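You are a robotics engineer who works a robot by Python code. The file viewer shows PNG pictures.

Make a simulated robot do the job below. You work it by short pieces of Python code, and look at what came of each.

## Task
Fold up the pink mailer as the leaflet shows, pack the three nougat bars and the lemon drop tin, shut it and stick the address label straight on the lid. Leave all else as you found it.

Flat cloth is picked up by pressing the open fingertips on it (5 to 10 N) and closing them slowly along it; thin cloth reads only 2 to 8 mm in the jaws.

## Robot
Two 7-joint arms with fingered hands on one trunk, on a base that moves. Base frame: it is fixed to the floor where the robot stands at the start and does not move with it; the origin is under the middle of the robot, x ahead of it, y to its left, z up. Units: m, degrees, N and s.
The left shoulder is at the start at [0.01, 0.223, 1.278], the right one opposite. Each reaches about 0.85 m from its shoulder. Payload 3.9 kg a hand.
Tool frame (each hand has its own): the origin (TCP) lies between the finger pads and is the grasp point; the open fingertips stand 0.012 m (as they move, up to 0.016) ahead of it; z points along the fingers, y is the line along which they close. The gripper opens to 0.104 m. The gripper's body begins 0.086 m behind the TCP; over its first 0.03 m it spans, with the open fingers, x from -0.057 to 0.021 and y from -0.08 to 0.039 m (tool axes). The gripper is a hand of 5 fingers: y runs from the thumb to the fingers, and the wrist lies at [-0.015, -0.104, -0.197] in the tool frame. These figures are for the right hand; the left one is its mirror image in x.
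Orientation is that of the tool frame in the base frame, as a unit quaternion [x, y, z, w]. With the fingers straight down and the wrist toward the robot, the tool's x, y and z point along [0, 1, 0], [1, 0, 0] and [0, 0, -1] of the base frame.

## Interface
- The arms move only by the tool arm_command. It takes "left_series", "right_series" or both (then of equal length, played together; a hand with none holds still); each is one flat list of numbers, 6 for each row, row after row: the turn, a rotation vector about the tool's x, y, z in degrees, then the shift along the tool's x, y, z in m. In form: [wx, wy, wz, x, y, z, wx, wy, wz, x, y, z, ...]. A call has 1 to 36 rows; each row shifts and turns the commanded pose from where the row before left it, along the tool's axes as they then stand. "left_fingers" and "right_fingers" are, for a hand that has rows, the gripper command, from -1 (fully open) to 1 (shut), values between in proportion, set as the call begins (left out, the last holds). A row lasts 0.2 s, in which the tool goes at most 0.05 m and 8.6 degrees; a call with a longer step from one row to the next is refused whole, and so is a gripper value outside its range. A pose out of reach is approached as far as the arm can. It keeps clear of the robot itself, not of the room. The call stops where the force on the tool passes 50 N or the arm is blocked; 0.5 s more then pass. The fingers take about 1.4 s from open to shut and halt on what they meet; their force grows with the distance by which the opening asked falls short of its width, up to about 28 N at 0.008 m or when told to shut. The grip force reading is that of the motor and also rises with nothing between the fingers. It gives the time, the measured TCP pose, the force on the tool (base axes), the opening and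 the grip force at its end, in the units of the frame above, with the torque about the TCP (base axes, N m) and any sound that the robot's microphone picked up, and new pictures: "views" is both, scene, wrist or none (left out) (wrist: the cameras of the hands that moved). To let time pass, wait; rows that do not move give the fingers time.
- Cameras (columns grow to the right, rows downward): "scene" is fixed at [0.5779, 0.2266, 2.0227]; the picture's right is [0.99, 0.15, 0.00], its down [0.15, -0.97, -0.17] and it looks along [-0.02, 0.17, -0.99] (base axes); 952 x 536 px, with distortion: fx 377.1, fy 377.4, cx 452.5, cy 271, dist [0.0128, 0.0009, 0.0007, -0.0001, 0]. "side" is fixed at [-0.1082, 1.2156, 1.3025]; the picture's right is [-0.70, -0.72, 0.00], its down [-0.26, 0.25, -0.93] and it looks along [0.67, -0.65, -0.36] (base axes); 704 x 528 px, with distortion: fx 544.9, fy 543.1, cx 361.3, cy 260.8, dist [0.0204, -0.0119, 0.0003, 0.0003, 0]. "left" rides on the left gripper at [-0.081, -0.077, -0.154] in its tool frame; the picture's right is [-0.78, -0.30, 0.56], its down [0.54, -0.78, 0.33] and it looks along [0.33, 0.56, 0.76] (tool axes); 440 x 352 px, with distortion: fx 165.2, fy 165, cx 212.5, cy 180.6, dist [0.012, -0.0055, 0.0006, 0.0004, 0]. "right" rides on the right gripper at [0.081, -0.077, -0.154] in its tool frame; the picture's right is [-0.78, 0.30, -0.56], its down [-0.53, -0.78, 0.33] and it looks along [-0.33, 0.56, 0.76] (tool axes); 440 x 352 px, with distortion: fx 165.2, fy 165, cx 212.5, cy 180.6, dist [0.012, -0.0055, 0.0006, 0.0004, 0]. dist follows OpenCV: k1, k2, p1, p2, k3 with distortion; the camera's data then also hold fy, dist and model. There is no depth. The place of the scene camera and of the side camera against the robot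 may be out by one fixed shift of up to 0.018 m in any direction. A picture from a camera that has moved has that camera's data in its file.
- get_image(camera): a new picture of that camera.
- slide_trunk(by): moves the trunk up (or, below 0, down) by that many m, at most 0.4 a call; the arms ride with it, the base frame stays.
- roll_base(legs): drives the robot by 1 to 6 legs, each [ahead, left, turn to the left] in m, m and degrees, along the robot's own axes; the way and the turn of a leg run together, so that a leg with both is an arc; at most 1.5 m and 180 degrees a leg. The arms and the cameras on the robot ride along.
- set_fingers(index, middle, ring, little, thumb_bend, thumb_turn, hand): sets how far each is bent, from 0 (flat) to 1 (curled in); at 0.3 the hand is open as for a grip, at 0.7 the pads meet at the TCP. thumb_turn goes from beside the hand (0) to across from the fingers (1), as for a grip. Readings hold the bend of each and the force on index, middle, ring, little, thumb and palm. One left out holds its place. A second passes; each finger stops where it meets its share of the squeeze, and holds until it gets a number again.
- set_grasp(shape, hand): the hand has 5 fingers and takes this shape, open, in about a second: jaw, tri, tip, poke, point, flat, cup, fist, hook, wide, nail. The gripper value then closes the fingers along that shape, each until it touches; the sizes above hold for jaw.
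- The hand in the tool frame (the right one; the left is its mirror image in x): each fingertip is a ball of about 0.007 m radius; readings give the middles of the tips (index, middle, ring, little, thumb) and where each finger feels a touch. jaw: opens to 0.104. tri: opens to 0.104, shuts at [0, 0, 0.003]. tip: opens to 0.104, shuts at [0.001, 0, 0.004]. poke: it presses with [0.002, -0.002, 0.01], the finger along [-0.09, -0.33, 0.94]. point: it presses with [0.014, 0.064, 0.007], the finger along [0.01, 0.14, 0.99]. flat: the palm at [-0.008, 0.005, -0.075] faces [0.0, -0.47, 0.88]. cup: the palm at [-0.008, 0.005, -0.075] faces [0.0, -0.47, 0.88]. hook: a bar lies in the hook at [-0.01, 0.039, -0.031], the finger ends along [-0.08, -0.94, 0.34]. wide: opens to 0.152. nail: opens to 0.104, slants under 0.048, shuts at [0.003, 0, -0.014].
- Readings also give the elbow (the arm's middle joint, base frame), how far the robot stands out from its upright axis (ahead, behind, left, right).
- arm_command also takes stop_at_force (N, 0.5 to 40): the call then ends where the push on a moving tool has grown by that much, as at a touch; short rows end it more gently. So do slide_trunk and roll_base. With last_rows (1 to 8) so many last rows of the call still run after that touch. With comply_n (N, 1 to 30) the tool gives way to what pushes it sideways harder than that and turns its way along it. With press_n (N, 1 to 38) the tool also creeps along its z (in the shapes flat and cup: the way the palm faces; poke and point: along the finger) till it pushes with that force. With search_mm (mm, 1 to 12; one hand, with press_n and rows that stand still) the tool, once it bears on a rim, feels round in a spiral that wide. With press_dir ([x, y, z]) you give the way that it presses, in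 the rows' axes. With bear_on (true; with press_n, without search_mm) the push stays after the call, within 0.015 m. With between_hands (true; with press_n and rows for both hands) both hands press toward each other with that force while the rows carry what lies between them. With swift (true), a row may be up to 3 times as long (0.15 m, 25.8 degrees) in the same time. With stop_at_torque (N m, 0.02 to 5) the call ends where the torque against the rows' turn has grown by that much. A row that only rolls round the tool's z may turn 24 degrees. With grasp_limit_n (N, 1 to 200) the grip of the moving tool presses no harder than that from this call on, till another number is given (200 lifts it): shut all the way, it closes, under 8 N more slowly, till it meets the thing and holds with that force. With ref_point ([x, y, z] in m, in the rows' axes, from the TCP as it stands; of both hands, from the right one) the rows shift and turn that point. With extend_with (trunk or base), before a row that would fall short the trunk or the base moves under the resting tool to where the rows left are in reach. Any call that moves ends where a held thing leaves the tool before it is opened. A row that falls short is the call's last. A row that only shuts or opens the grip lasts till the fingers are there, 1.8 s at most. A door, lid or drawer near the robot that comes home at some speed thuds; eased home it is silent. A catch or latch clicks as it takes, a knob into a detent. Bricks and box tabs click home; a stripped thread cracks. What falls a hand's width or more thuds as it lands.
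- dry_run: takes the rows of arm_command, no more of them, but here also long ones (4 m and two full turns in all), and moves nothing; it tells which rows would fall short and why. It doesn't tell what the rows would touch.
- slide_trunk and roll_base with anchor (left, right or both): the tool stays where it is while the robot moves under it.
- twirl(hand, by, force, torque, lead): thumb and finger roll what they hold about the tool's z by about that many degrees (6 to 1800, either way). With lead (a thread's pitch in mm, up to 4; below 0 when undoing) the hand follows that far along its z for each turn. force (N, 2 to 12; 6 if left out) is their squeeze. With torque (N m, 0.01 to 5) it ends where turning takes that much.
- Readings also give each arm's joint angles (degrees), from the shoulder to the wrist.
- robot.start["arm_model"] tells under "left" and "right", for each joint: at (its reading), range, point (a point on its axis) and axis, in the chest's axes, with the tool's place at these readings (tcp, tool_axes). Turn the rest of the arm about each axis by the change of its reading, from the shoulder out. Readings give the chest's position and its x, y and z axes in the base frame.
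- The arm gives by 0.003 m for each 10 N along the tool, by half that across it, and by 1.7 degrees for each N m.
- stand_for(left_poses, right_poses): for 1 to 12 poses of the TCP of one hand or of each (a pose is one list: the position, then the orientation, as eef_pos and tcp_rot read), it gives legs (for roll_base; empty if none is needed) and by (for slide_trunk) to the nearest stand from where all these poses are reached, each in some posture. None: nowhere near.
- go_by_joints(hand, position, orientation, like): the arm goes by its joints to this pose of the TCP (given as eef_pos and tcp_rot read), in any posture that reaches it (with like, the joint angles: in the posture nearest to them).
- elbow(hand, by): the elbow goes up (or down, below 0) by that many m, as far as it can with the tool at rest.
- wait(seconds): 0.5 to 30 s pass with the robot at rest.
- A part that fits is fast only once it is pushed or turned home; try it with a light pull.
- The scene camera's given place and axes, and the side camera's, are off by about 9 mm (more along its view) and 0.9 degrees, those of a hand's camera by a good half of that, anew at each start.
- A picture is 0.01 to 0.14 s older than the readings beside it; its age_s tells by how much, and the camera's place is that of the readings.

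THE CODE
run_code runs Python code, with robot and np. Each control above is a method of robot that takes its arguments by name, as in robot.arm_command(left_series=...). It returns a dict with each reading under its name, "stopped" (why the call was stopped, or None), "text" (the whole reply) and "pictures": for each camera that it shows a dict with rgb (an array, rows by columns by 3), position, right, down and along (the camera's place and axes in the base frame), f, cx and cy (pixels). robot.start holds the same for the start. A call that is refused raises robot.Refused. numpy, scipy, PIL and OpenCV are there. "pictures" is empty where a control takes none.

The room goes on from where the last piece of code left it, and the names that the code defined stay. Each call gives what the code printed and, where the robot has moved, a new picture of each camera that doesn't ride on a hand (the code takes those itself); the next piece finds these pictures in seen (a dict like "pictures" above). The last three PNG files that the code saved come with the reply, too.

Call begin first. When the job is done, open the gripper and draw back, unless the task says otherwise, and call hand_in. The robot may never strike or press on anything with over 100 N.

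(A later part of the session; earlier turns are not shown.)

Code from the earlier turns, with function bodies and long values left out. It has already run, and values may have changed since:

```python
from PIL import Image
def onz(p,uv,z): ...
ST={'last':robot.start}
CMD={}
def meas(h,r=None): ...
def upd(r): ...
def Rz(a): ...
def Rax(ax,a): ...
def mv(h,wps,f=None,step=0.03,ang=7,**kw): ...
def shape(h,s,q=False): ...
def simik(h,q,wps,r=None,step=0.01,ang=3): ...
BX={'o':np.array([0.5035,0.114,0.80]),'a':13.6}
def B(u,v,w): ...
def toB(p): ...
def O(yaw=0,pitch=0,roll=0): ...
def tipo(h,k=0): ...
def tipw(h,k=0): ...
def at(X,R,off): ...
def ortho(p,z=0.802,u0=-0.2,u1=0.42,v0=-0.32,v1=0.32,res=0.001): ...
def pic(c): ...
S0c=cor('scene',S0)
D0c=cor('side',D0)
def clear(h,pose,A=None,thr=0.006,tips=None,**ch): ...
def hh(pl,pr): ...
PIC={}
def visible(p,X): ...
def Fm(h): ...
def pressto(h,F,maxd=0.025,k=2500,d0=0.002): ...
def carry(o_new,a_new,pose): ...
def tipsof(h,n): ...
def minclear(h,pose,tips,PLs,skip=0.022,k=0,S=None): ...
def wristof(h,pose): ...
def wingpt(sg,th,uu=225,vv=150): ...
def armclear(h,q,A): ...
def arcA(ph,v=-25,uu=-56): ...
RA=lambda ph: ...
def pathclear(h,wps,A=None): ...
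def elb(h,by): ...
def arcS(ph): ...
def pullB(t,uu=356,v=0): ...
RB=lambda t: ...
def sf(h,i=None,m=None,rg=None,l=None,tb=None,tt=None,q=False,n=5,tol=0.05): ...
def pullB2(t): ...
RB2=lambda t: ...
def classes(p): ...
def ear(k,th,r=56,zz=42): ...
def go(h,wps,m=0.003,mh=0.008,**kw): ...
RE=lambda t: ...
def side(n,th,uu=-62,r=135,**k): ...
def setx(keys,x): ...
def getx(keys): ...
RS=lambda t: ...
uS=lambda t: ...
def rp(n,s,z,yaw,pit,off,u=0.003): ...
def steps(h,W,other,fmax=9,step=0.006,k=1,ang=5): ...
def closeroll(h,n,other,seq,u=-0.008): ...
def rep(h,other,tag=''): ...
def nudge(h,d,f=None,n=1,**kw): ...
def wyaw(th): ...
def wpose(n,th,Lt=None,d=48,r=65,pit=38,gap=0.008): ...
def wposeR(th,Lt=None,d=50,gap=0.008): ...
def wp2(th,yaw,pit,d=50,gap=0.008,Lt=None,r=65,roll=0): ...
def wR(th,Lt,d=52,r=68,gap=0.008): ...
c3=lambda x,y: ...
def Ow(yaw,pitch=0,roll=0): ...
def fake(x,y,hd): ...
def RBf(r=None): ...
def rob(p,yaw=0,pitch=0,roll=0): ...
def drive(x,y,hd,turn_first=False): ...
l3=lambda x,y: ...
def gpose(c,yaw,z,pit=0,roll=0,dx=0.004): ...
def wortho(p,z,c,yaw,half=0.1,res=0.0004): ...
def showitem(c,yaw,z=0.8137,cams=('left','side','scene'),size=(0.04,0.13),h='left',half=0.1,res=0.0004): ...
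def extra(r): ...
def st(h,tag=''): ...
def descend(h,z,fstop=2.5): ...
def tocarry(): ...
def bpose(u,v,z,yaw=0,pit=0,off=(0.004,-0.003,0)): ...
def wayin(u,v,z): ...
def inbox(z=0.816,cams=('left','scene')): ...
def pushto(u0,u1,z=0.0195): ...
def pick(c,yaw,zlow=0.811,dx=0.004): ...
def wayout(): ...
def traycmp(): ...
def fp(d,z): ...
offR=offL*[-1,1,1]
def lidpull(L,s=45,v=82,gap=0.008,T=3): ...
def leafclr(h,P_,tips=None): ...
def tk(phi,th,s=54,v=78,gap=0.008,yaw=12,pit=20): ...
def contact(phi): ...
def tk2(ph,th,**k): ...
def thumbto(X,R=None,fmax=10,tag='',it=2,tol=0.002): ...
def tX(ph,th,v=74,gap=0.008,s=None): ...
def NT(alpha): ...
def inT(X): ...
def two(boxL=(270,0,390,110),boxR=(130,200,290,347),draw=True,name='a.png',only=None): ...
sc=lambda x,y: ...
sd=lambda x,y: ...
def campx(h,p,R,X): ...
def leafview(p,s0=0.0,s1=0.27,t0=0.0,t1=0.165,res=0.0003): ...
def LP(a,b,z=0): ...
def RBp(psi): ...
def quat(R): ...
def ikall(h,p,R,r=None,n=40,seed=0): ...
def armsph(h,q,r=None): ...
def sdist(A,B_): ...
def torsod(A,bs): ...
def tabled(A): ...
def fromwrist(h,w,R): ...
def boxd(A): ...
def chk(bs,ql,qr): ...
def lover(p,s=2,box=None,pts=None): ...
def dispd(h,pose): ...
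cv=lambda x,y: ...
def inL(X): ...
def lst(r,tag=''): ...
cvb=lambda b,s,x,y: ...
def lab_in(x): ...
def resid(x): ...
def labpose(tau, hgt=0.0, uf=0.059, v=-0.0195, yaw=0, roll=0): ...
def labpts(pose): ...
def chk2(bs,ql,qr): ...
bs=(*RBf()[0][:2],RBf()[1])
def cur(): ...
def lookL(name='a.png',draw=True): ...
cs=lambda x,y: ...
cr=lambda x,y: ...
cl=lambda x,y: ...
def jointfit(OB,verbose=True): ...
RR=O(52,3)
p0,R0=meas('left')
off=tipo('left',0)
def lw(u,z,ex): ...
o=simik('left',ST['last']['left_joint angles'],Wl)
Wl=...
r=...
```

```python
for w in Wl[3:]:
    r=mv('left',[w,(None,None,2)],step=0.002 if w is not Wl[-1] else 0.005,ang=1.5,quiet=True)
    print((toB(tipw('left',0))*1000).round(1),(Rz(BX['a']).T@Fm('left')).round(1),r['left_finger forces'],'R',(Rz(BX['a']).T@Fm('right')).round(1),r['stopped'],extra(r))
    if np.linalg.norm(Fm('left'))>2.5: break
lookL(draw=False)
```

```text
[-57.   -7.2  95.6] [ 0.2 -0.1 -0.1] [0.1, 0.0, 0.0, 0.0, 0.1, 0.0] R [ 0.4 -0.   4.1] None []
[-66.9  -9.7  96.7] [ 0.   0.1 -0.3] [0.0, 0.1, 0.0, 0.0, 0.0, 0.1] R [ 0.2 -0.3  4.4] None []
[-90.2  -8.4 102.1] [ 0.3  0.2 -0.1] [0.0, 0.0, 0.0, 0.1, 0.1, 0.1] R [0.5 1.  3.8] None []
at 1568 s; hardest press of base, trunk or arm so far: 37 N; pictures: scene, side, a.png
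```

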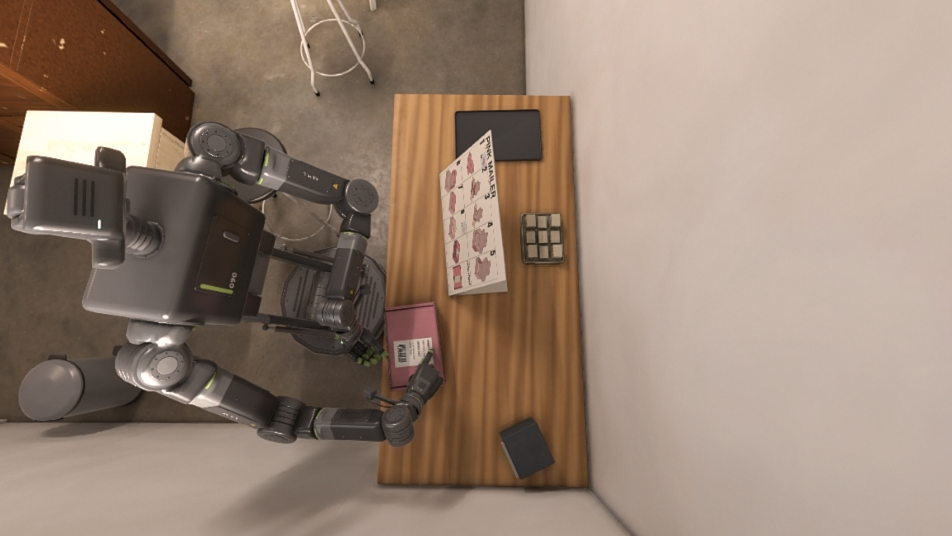

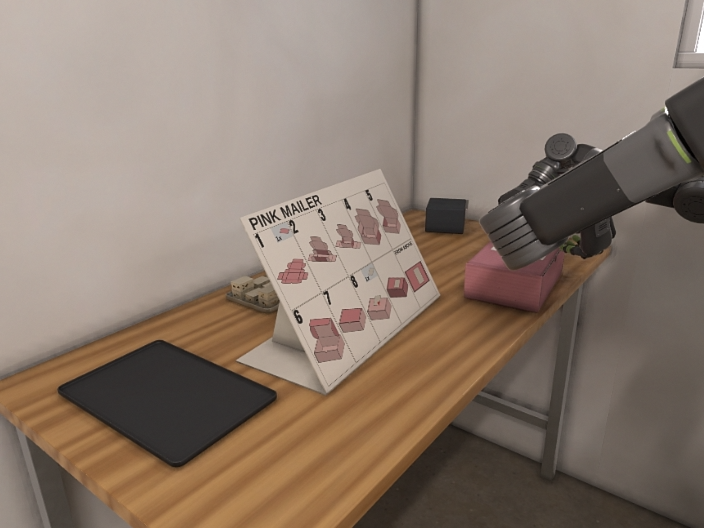

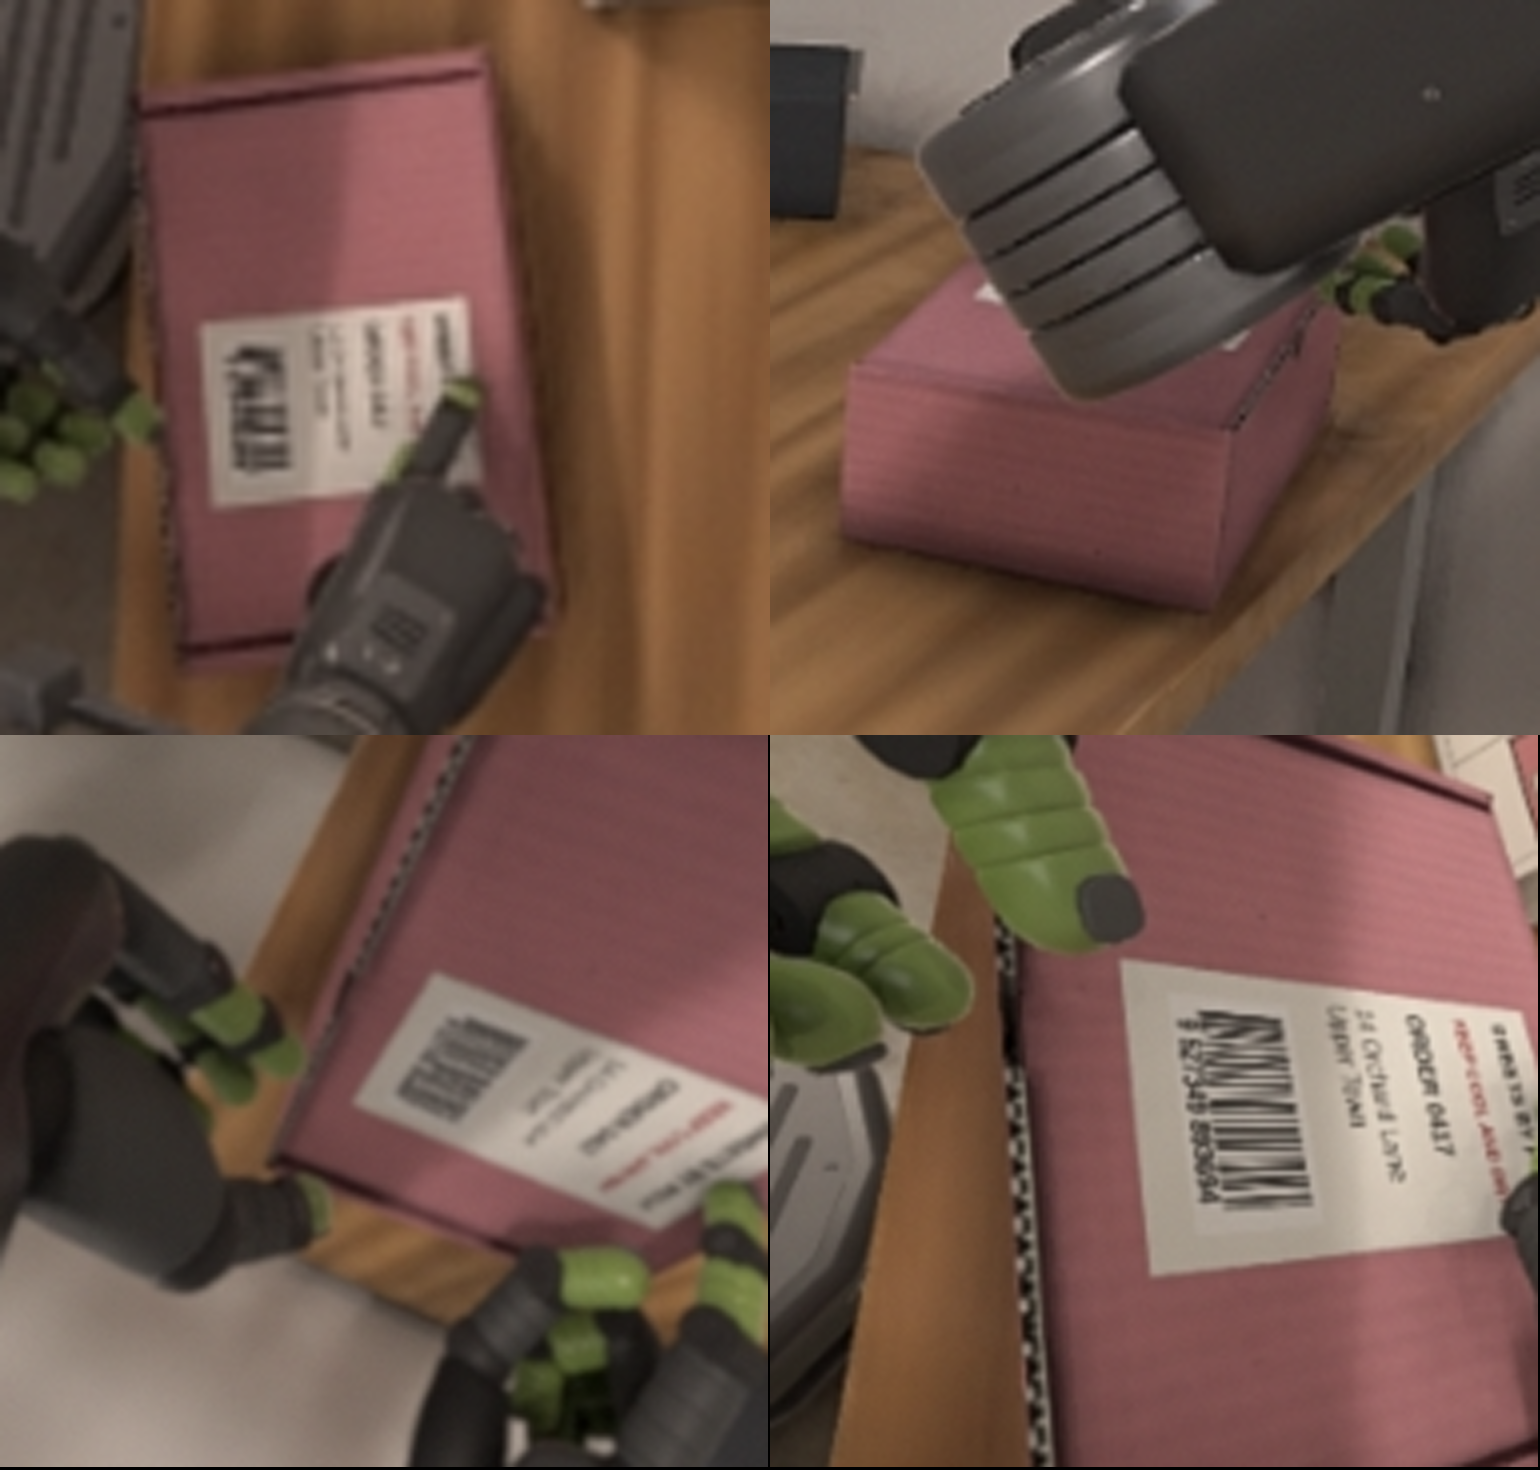

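```python
pl,Rl_=CMD['left']
Wl=[(B(-0.105,0.03,0.15),Rl_),(B(-0.05,0.17,0.21),RBp(-25))]
o=simik('left',ST['last']['left_joint angles'],Wl)
for q,pts,e in o[::6]+o[-1:]: print(q.round(),round(e,4),chk(bs,q,ST['last']['right_joint angles']))
r=mv('left',Wl,step=0.015,ang=4,grasp_limit_n=200)
# firm press where the finger stands, then lift
pressto('right',8,k=1600)
r=mv('right',[(None,None,5)],quiet=True)
r=mv('right',[at(B(0.054,-0.0195,0.095),RR,offR)],step=0.003,quiet=True)
r=mv('right',[at(B(0.07,-0.075,0.15),O(45,10),offR),(None,None,2)],step=0.012,ang=3)
def topview(cams=('scene','right','left'),name='a.png'):
    ims=[]
    for c in cams:
        PIC[c]=pic(c);im=ortho(PIC[c],z=0.8785,u0=-0.1,u1=0.1,v0=-0.145,v1=0.145,res=0.0004).copy()
        ims.append(im)
    Image.fromarray(np.hstack(ims)).save(name);return ims
ims=topview()
```

```text
[  52.    5.  -83.  101.   37.  -73. -106.] 0.0 {'wall': 0.154, 'leaf': 0.193, 'box': 0.004, 'arms': 0.093}
[  53.   11.  -82.  114.   37.  -79. -103.] 0.0 {'wall': 0.154, 'leaf': 0.193, 'box': 0.004, 'arms': 0.109}
[  54.   18.  -86.  125.   24.  -83. -101.] 0.0 {'wall': 0.154, 'leaf': 0.193, 'box': 0.004, 'arms': 0.144}
[  54.   27.  -91.  133.   10.  -84. -101.] 0.0 {'wall': 0.154, 'leaf': 0.193, 'box': 0.004, 'arms': 0.186}
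[  54.   33.  -94.  138.    0.  -84. -102.] 0.0 {'wall': 0.154, 'leaf': 0.193, 'box': 0.004, 'arms': 0.214}
t=1571.7   L tcpB=[-0.049  0.17   0.21 ] idxB=[-0.041   0.1715  0.204 ] F=[0.5 0.1 0.1] ff=[0.1, 0.0, 0.0, 0.0, 0.0, 0.1] q=[  55   33  -94  137    1  -84 -102]
t=1573.8   R tcpB=[ 0.029 -0.077  0.081] idxB=[ 0.056  -0.0193  0.0855] F=[-0.4 -1.6  7.6] ff=[7.7, 0.0, 0.0, 0.0, 0.0, 0.0] q=[ 32  25 -16  78  65 -81 -56] elw=0.22
t=1578.5   R tcpB=[ 0.037 -0.129  0.139] idxB=[ 0.0702 -0.0749  0.1501] F=[ 0.2 -0.2  0.3] ff=[0.0, 0.1, 0.0, 0.0, 0.0, 0.1] q=[ 33  29  -9  79  70 -81 -54] elw=0.20
at 1579 s; hardest press of base, trunk or arm so far: 37 N; pictures: scene, side, a.png
```

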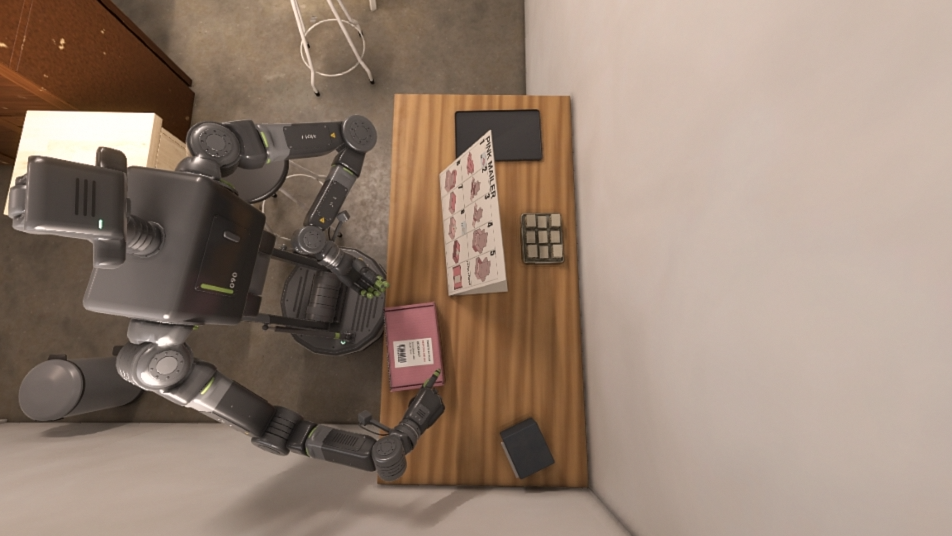

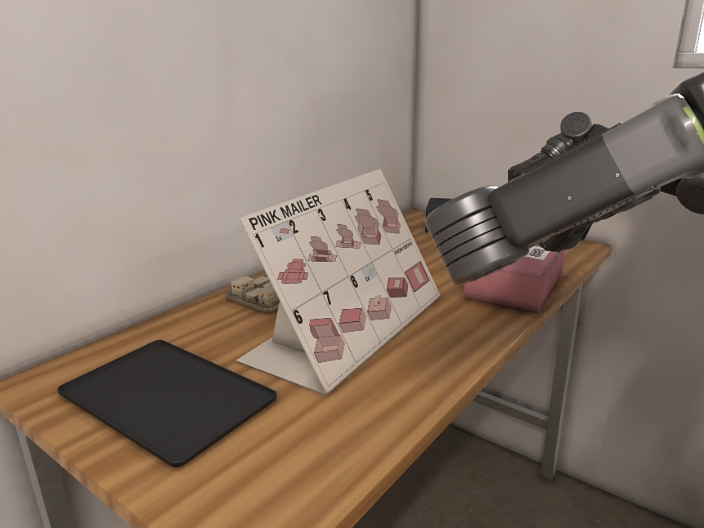

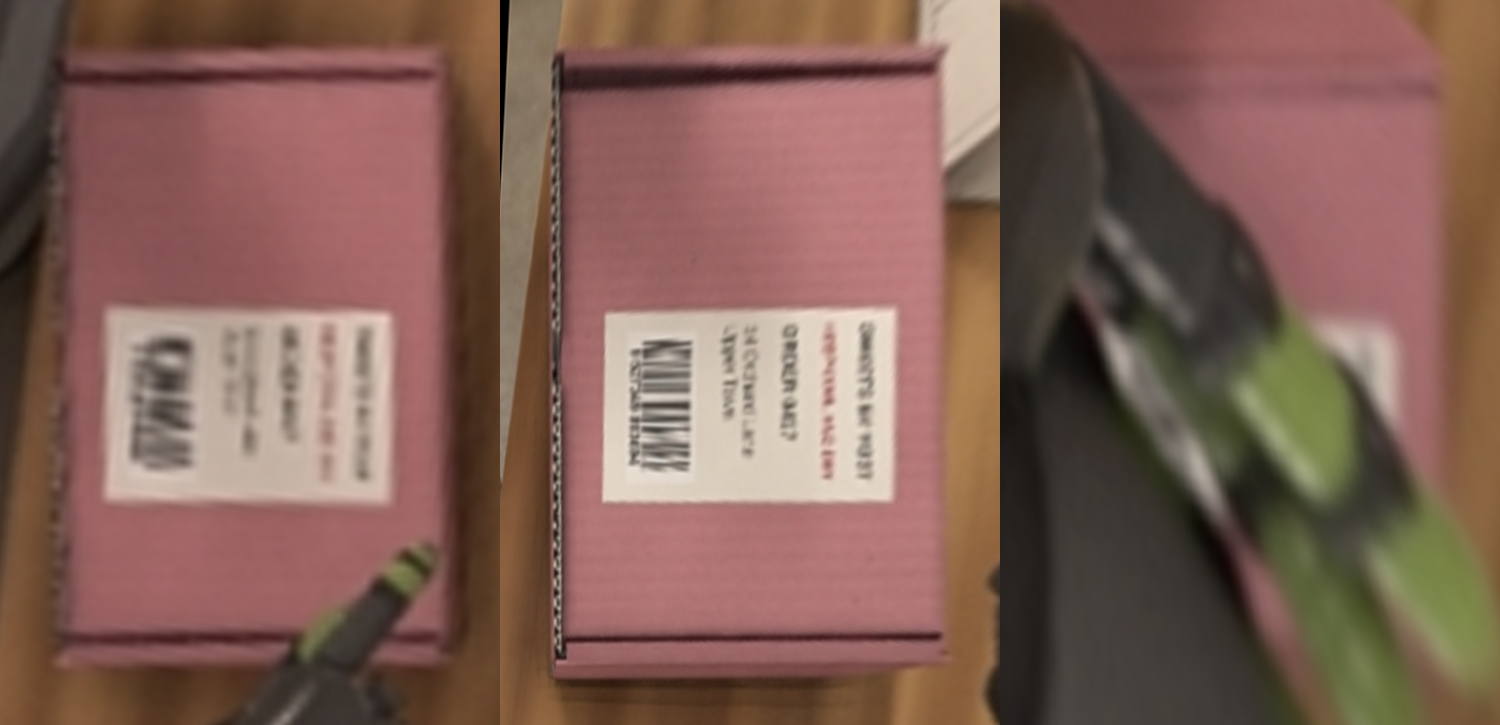

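```python
RP_=O(32,6)
vc=-0.0178
PTS=[(0,vc)]+[(u,vc+dv) for u,dvs in ((0.047,(-0.028,0,0.028)),(0.016,(0.028,0,-0.028)),(-0.016,(-0.028,0,0.028)),(-0.047,(0.028,0,-0.028))) for dv in dvs]
o=simik('right',ST['last']['right_joint angles'],[at(B(u,v,0.095),RP_,offR) for u,v in PTS],step=0.03)
cs_=[chk(bs,ST['last']['left_joint angles'],q) for q,pts,e in o];print(min(c['wall'] for c in cs_),min(c['arms'] for c in cs_),max(e for q,p_,e in o))
def dab(u,v,F=8):
    mv('right',[at(B(u,v,0.096),RP_,offR)],step=0.015,ang=4,quiet=True)
    z=0.0865;r=mv('right',[at(B(u,v,z),RP_,offR),(None,None,2)],step=0.003,quiet=True)
    for i in range(6):
        f=Fm('right')[2]
        if f>F-1: break
        z-=np.clip((F-f)/2200,0.001,0.003);r=mv('right',[at(B(u,v,z),RP_,offR),(None,None,3)],step=0.003,quiet=True)
    r=mv('right',[(None,None,3)],quiet=True)
    print((toB(tipw('right',0))*1000).round(1),(Rz(BX['a']).T@Fm('right')).round(1),r['right_finger forces'][0],r['stopped'],extra(r),'wall',cur()['wall'])
    mv('right',[at(B(u,v,0.096),RP_,offR)],step=0.004,quiet=True)
mv('right',[at(B(0,vc,0.115),RP_,offR)],step=0.015,ang=4)
for u,v in PTS[:7]: dab(u,v)
```

```text
0.12 0.136 6.197279732506542e-06
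t=1581.2   R tcpB=[-0.044 -0.063  0.107] idxB=[ 0.0013 -0.0178  0.1138] F=[ 0.  -0.4 -0.5] ff=[0.1, 0.0, 0.0, 0.1, 0.1, 0.0] q=[ 12  29  -7 108  54 -76 -28] elw=0.21
[  3.2 -17.8  82.9] [-1.9 -1.3  8.1] 8.4 None [] wall 0.152
[ 44.  -46.5  84.3] [-0.7  0.   8.3] 7.6 None [] wall 0.152
[ 45.2 -17.2  85.5] [-0.5 -0.   7.4] 8.1 None [] wall 0.161
[45.8 10.4 85.4] [-0.8 -0.4  8.2] 8.4 None [] wall 0.174
[15.4 11.2 83.2] [-0.6 -1.7  8.8] 8.8 None [] wall 0.169
[ 15.6 -16.7  84.2] [-0.4 -0.7  8.8] 8.9 None [] wall 0.154
[ 16.1 -46.1  83.3] [-1.4 -0.9  7.9] 7.4 None [] wall 0.145
at 1646 s; hardest press of base, trunk or arm so far: 37 N; pictures: scene, side
```

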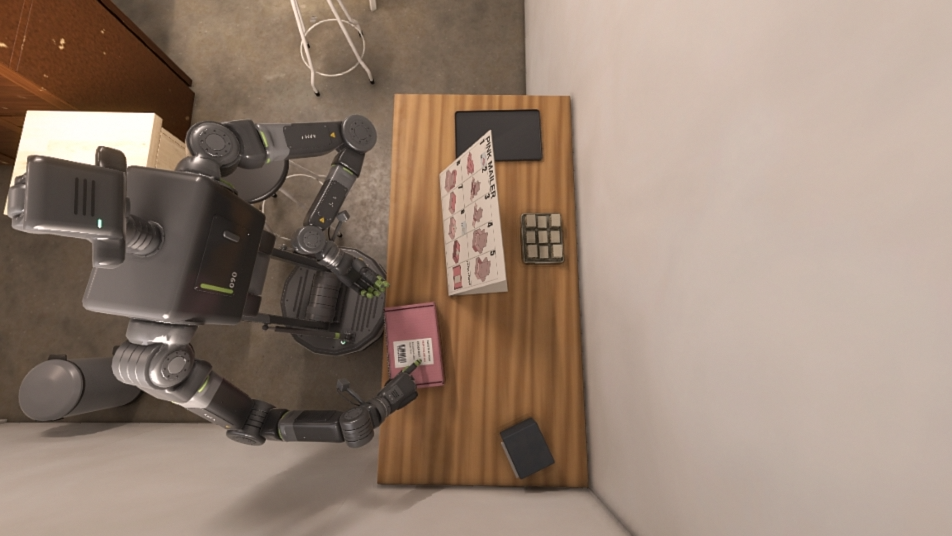

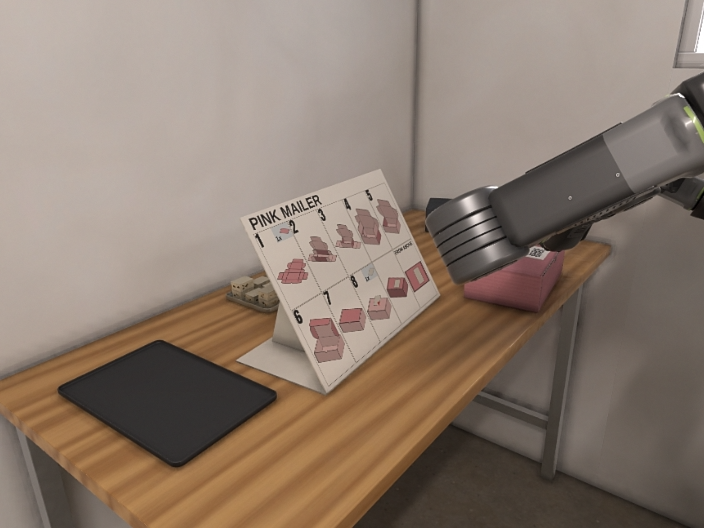

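```python
for u,v in PTS[7:]: dab(u,v)
mv('right',[at(B(0.07,-0.075,0.15),O(45,10),offR),(None,None,2)],step=0.015,ang=3)
ims0=topview(('scene','right'),'a.png')
# rub test near one corner, across the label
mv('right',[at(B(-0.035,vc+0.02,0.10),RP_,offR)],step=0.015,ang=3)
z=0.085
for i in range(8):
    r=mv('right',[at(B(-0.035,vc+0.02,z),RP_,offR),(None,None,3)],step=0.003,quiet=True)
    if Fm('right')[2]>2.2: break
    z-=0.001
print(z,Fm('right'))
for dv in (0.012,0.0,-0.012,-0.024):
    r=mv('right',[at(B(-0.035,vc+dv,z),RP_,offR),(None,None,2)],step=0.003,quiet=True);print((toB(tipw('right',0))*1000).round(1),(Rz(BX['a']).T@Fm('right')).round(1))
mv('right',[at(B(-0.035,vc-0.024,0.10),RP_,offR)],step=0.004,quiet=True)
mv('right',[at(B(0.07,-0.075,0.15),O(45,10),offR),(None,None,2)],step=0.015,ang=3)
ims1=topview(('scene','right'),'a.png')
Image.fromarray(np.hstack([ims0[0],ims1[0],ims0[1],ims1[1]])).save('a.png')
```

```text
[-17.9 -43.7  83. ] [ 0.1 -0.8  8. ] 7.3 None [] wall 0.137
[-16.2 -16.5  83.5] [-1.7 -0.4  8.2] 8.3 None [] wall 0.15
[-14.3  10.4  82.1] [-1.3 -0.8  8.7] 9.4 None [] wall 0.162
[-47.  11.  84.] [-0.4 -1.2  8. ] 7.8 None [] wall 0.154
[-46.8 -17.9  81.6] [ 0.7 -0.4  7.7] 7.6 None [] wall 0.142
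[-44.7 -49.   82.1] [-1.  -0.7  8. ] 8.0 None [] wall 0.132
t=1707.2   R tcpB=[ 0.037 -0.128  0.138] idxB=[ 0.0707 -0.0761  0.1486] F=[ 0.5 -0.  -0. ] ff=[0.0, 0.0, 0.1, 0.1, 0.0, 0.1] q=[ 34  30 -10  79  70 -81 -54] elw=0.20
t=1709.8   R tcpB=[-0.08  -0.043  0.093] idxB=[-0.0342  0.0002  0.0992] F=[-0.1 -0.9  0.5] ff=[0.0, 0.1, 0.0, 0.1, 0.0, 0.0] q=[  4  30  -7 115  52 -73 -26] elw=0.21
0.082 [-0.04  0.05  2.47]
[-34.8  -6.3  83.9] [0.1 1.9 2.3]
[-34.6 -19.9  82.6] [0.2 1.1 2. ]
[-33.4 -29.9  83.1] [-0.5  1.   2.8]
[-33.4 -43.3  83.7] [0.  1.1 2.4]
t=1723.8   R tcpB=[ 0.037 -0.13   0.138] idxB=[ 0.0712 -0.0782  0.1486] F=[-0.1 -0.3 -0.2] ff=[0.0, 0.0, 0.0, 0.1, 0.0, 0.0] q=[ 34  31 -11  79  71 -80 -53] elw=0.19
at 1724 s; hardest press of base, trunk or arm so far: 37 N; pictures: scene, side, a.png
```

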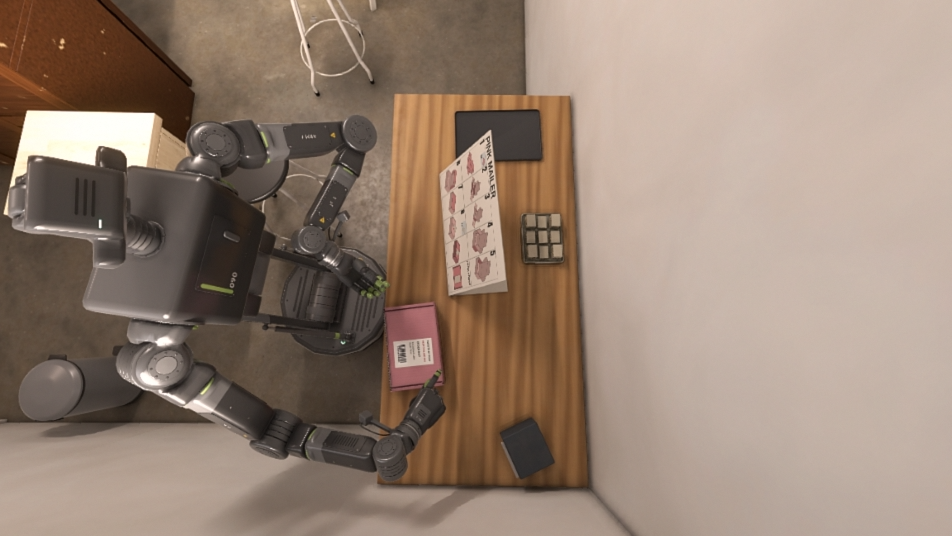

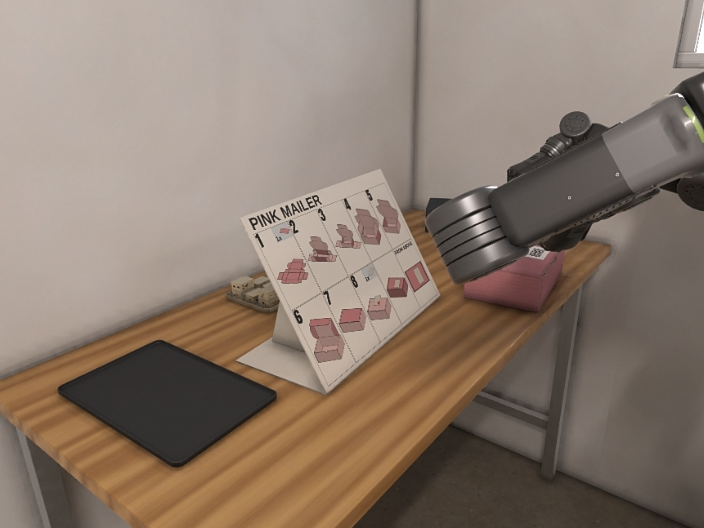

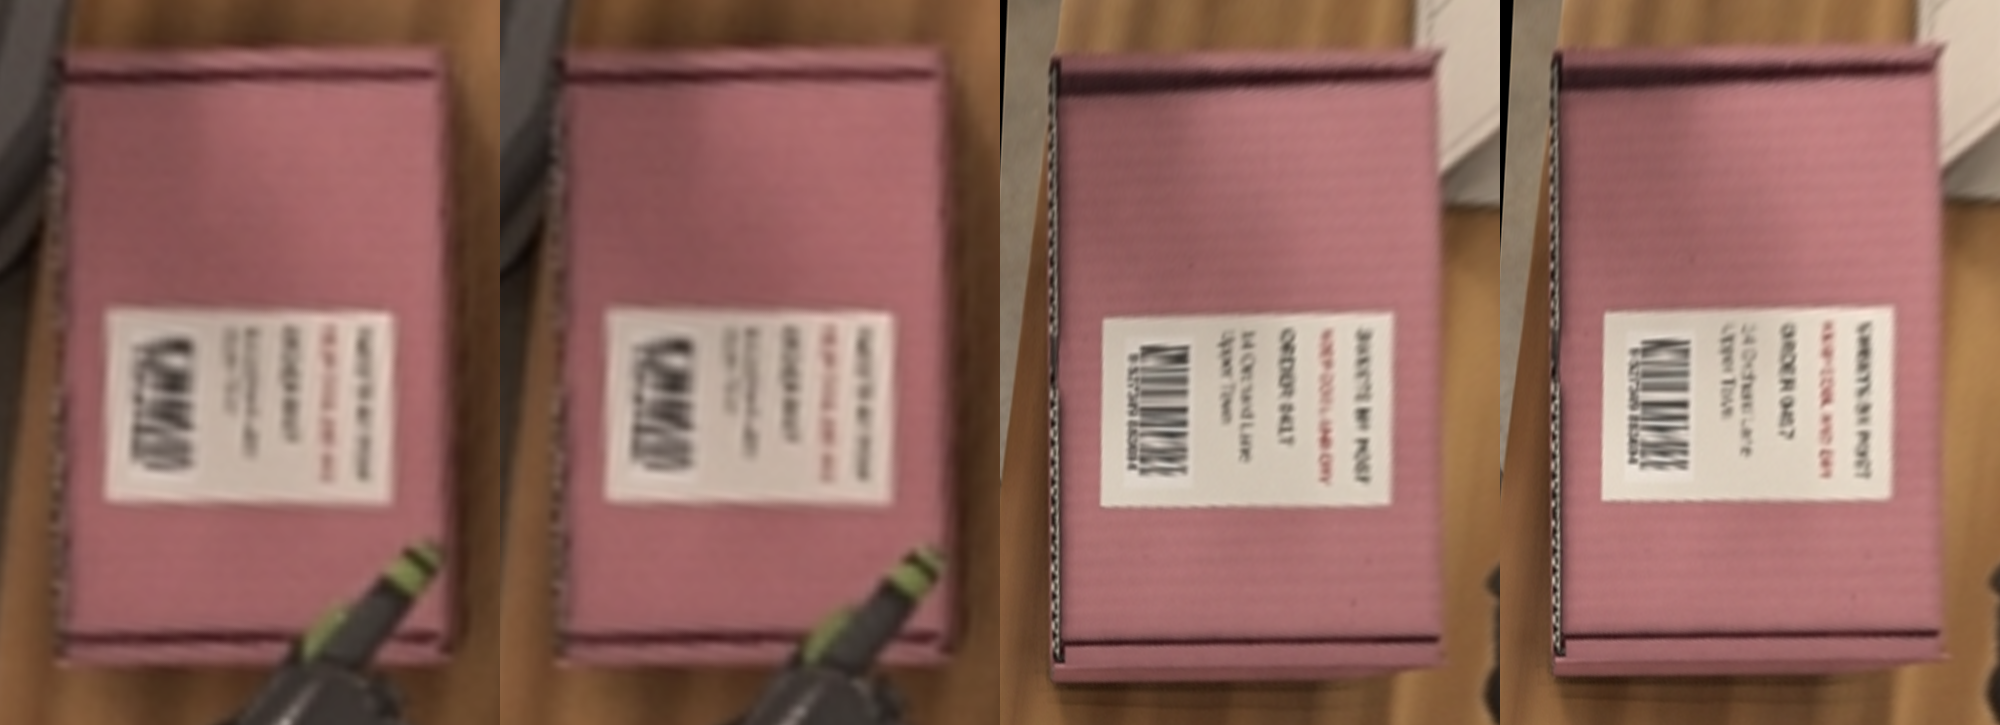

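```python
def dab2(u,v,F=12.5):
    mv('right',[at(B(u,v,0.096),RP_,offR)],step=0.015,ang=4,quiet=True)
    z=0.081;r=mv('right',[at(B(u,v,z),RP_,offR),(None,None,3)],step=0.003,quiet=True)
    for i in range(6):
        f=Fm('right')[2]
        if f>F-1: break
        z-=np.clip((F-f)/1900,0.001,0.003);r=mv('right',[at(B(u,v,z),RP_,offR),(None,None,3)],step=0.003,quiet=True)
    r=mv('right',[(None,None,4)],quiet=True)
    print((toB(tipw('right',0))*1000).round(1),(Rz(BX['a']).T@Fm('right')).round(1),r['stopped'],extra(r))
    mv('right',[at(B(u,v,0.096),RP_,offR)],step=0.004,quiet=True)
mv('right',[at(B(0,vc,0.115),RP_,offR)],step=0.015,ang=4)
for u,v in ((0,vc),(0.035,vc+0.018),(0.035,vc-0.018),(-0.035,vc-0.018),(-0.035,vc+0.018)): dab2(u,v)
r=mv('right',[at(B(-0.02,vc,0.14),RP_,offR),(B(-0.06,-0.03,0.21),O(20,20)),(None,None,2)],step=0.015,ang=4);print(cur())
for c in ('scene','side','left','right'): PIC[c]=pic(c)
Image.fromarray(np.hstack([lover(PIC[c],2,None,[]) for c in ('left','right')])).save('a.png')
```

```text
t=1725.8   R tcpB=[-0.043 -0.063  0.108] idxB=[ 0.0017 -0.0197  0.1142] F=[-0.1 -0.3  0.8] ff=[0.0, 0.0, 0.0, 0.1, 0.0, 0.0] q=[ 12  31  -9 109  55 -74 -27] elw=0.20
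[  2.5 -18.9  83.6] [-3.2 -1.9 12.1] None []
[37.2  2.5 85.9] [-1.1 -0.4 12.4] None []
[ 38.9 -37.7  84.5] [-2.4 -1.3 11.8] None []
[-36.  -34.5  83.5] [-2.  -1.1 11.8] None []
[-34.8   2.4  83.1] [-2.6 -1.3 12.6] None []
t=1775.3   R tcpB=[-0.059 -0.03   0.212] idxB=[-0.0088  0.0027  0.2334] F=[-0.6 -0.   0.5] ff=[0.0, 0.1, 0.0, 0.0, 0.1, 0.0] q=[  6  28   0 130  47 -75  -9] elw=0.22
{'wall': 0.154, 'leaf': 0.24, 'box': 0.098, 'arms': 0.144}
at 1775 s; hardest press of base, trunk or arm so far: 37 N; pictures: scene, side, a.png
```

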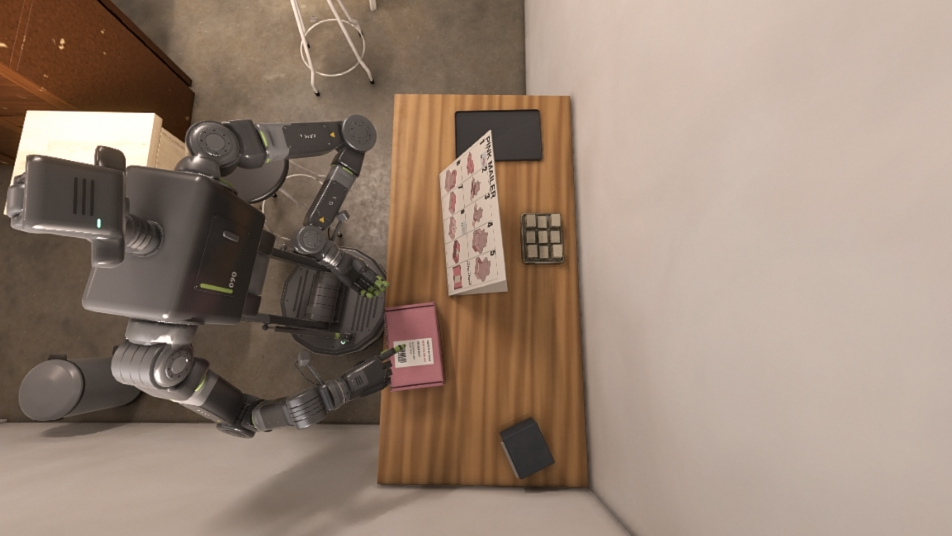

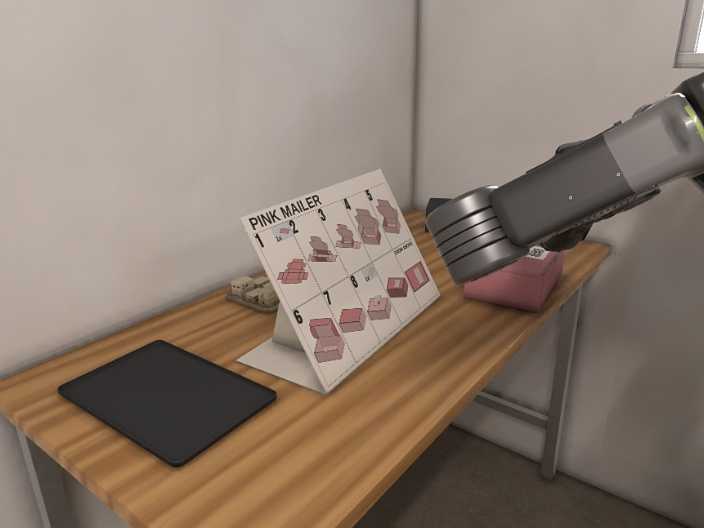

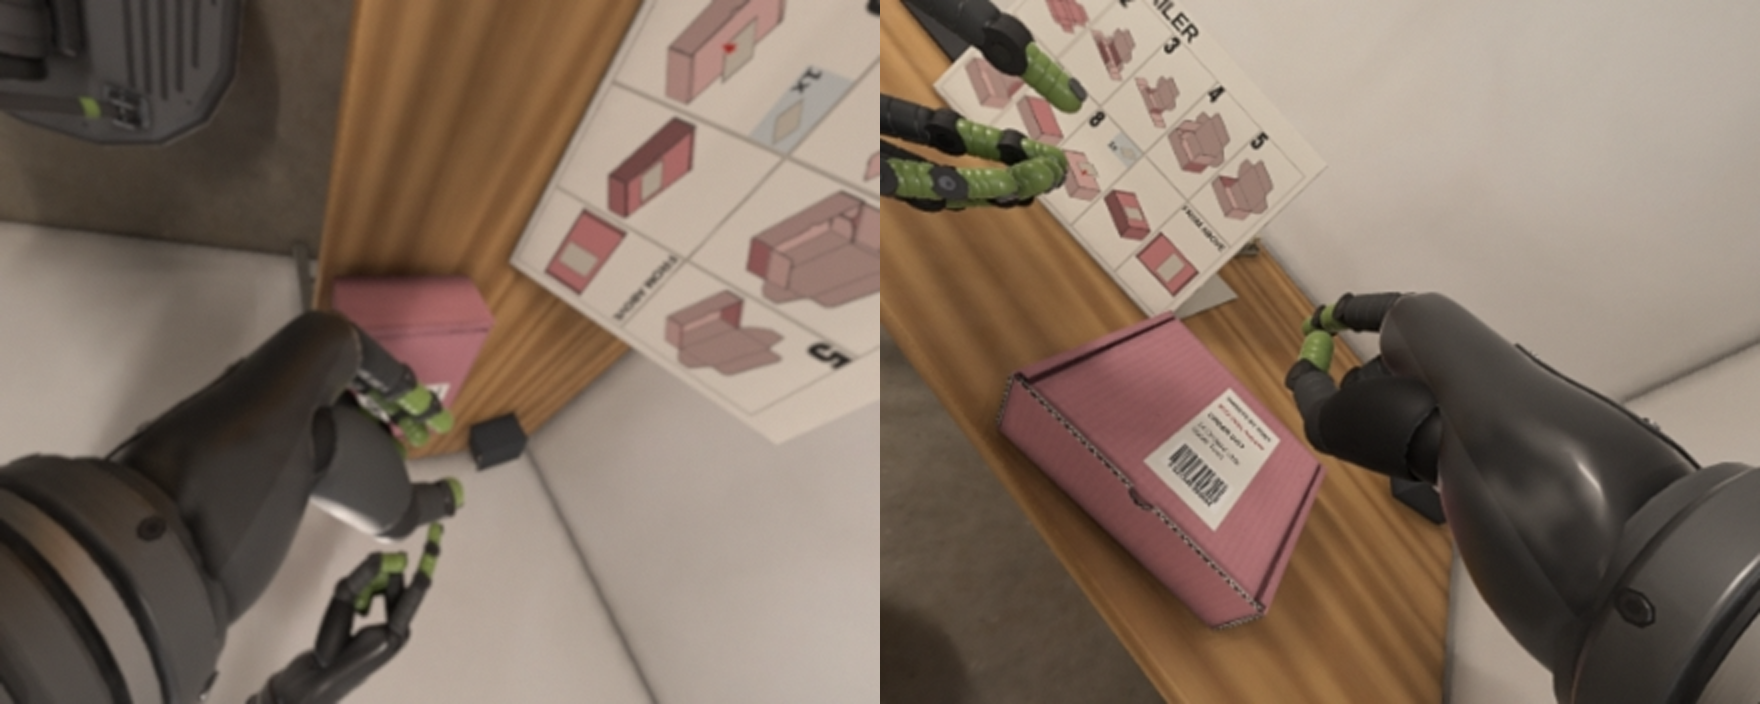

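```python
shape('right','jaw');shape('left','jaw')
cab=[onz(PIC['scene'],uv,0.0) for uv in ((258,225),(254,259))];print(cab,[np.linalg.norm(np.array(c)[:2]-[-0.08,0.28]) for c in cab])
print(chk((-0.08,0.28,0.6),ST['last']['left_joint angles'],ST['last']['right_joint angles']))
if min(np.linalg.norm(np.array(c)[:2]-[-0.08,0.28]) for c in cab)>0.37: r=drive(-0.08,0.28,0.6)
r=upd(robot.wait(seconds=20));print(r['left_finger_gap'],r['right_finger_gap'],r['hardest press of base, trunk or arm so far'],extra(r))
for c in ('scene','side','left','right'): PIC[c]=pic(c)
Image.fromarray(np.hstack([lover(S0c,2,(350,80,600,500),[]),lover(PIC['scene'],2,(350,80,600,500),[])])).save('a.png')
Image.fromarray(np.hstack([np.asarray(D0c['rgb']),np.asarray(PIC['side']['rgb'])]).astype(np.uint8)).save('b.png')
Image.fromarray(np.hstack([lover(PIC['right'],4,(40,90,260,290),[]),lover(PIC['side'],8,(450,215,580,315),[])])).save('c.png')
```

```text
jaw [0.3, 0.3, 0.3, 0.3, 0.34, 0.97] [[0.0065, 0.0576, 0.003], [-0.0115, 0.0591, 0.0037], [-0.0273, 0.0604, -0.0003], [-0.0435, 0.0572, -0.0192], [-0.0007, -0.059, 0.0021]]
jaw [0.3, 0.3, 0.3, 0.31, 0.3, 0.97] [[-0.0061, 0.058, 0.0032], [0.0114, 0.059, 0.0031], [0.0276, 0.0604, 0.0004], [0.0433, 0.0565, -0.0197], [0.0003, -0.0591, 0.0013]]
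[array([-0.5775,  0.6487,  0.    ]), array([-0.5522,  0.4584,  0.    ])] [np.float64(0.6192132224548617), np.float64(0.504739768097183)]
{'wall': 0.138, 'leaf': 0.292, 'box': 0.097, 'arms': 0.165}
[-0.084, 0.2795, 0.7] None ['hardest press of base, trunk or arm so far: 37 N', 'stops so far: 1']
0.1037 0.0977 37 N []
at 1802 s; hardest press of base, trunk or arm so far: 37 N; pictures: scene, side, a.png, b.png, c.png
```

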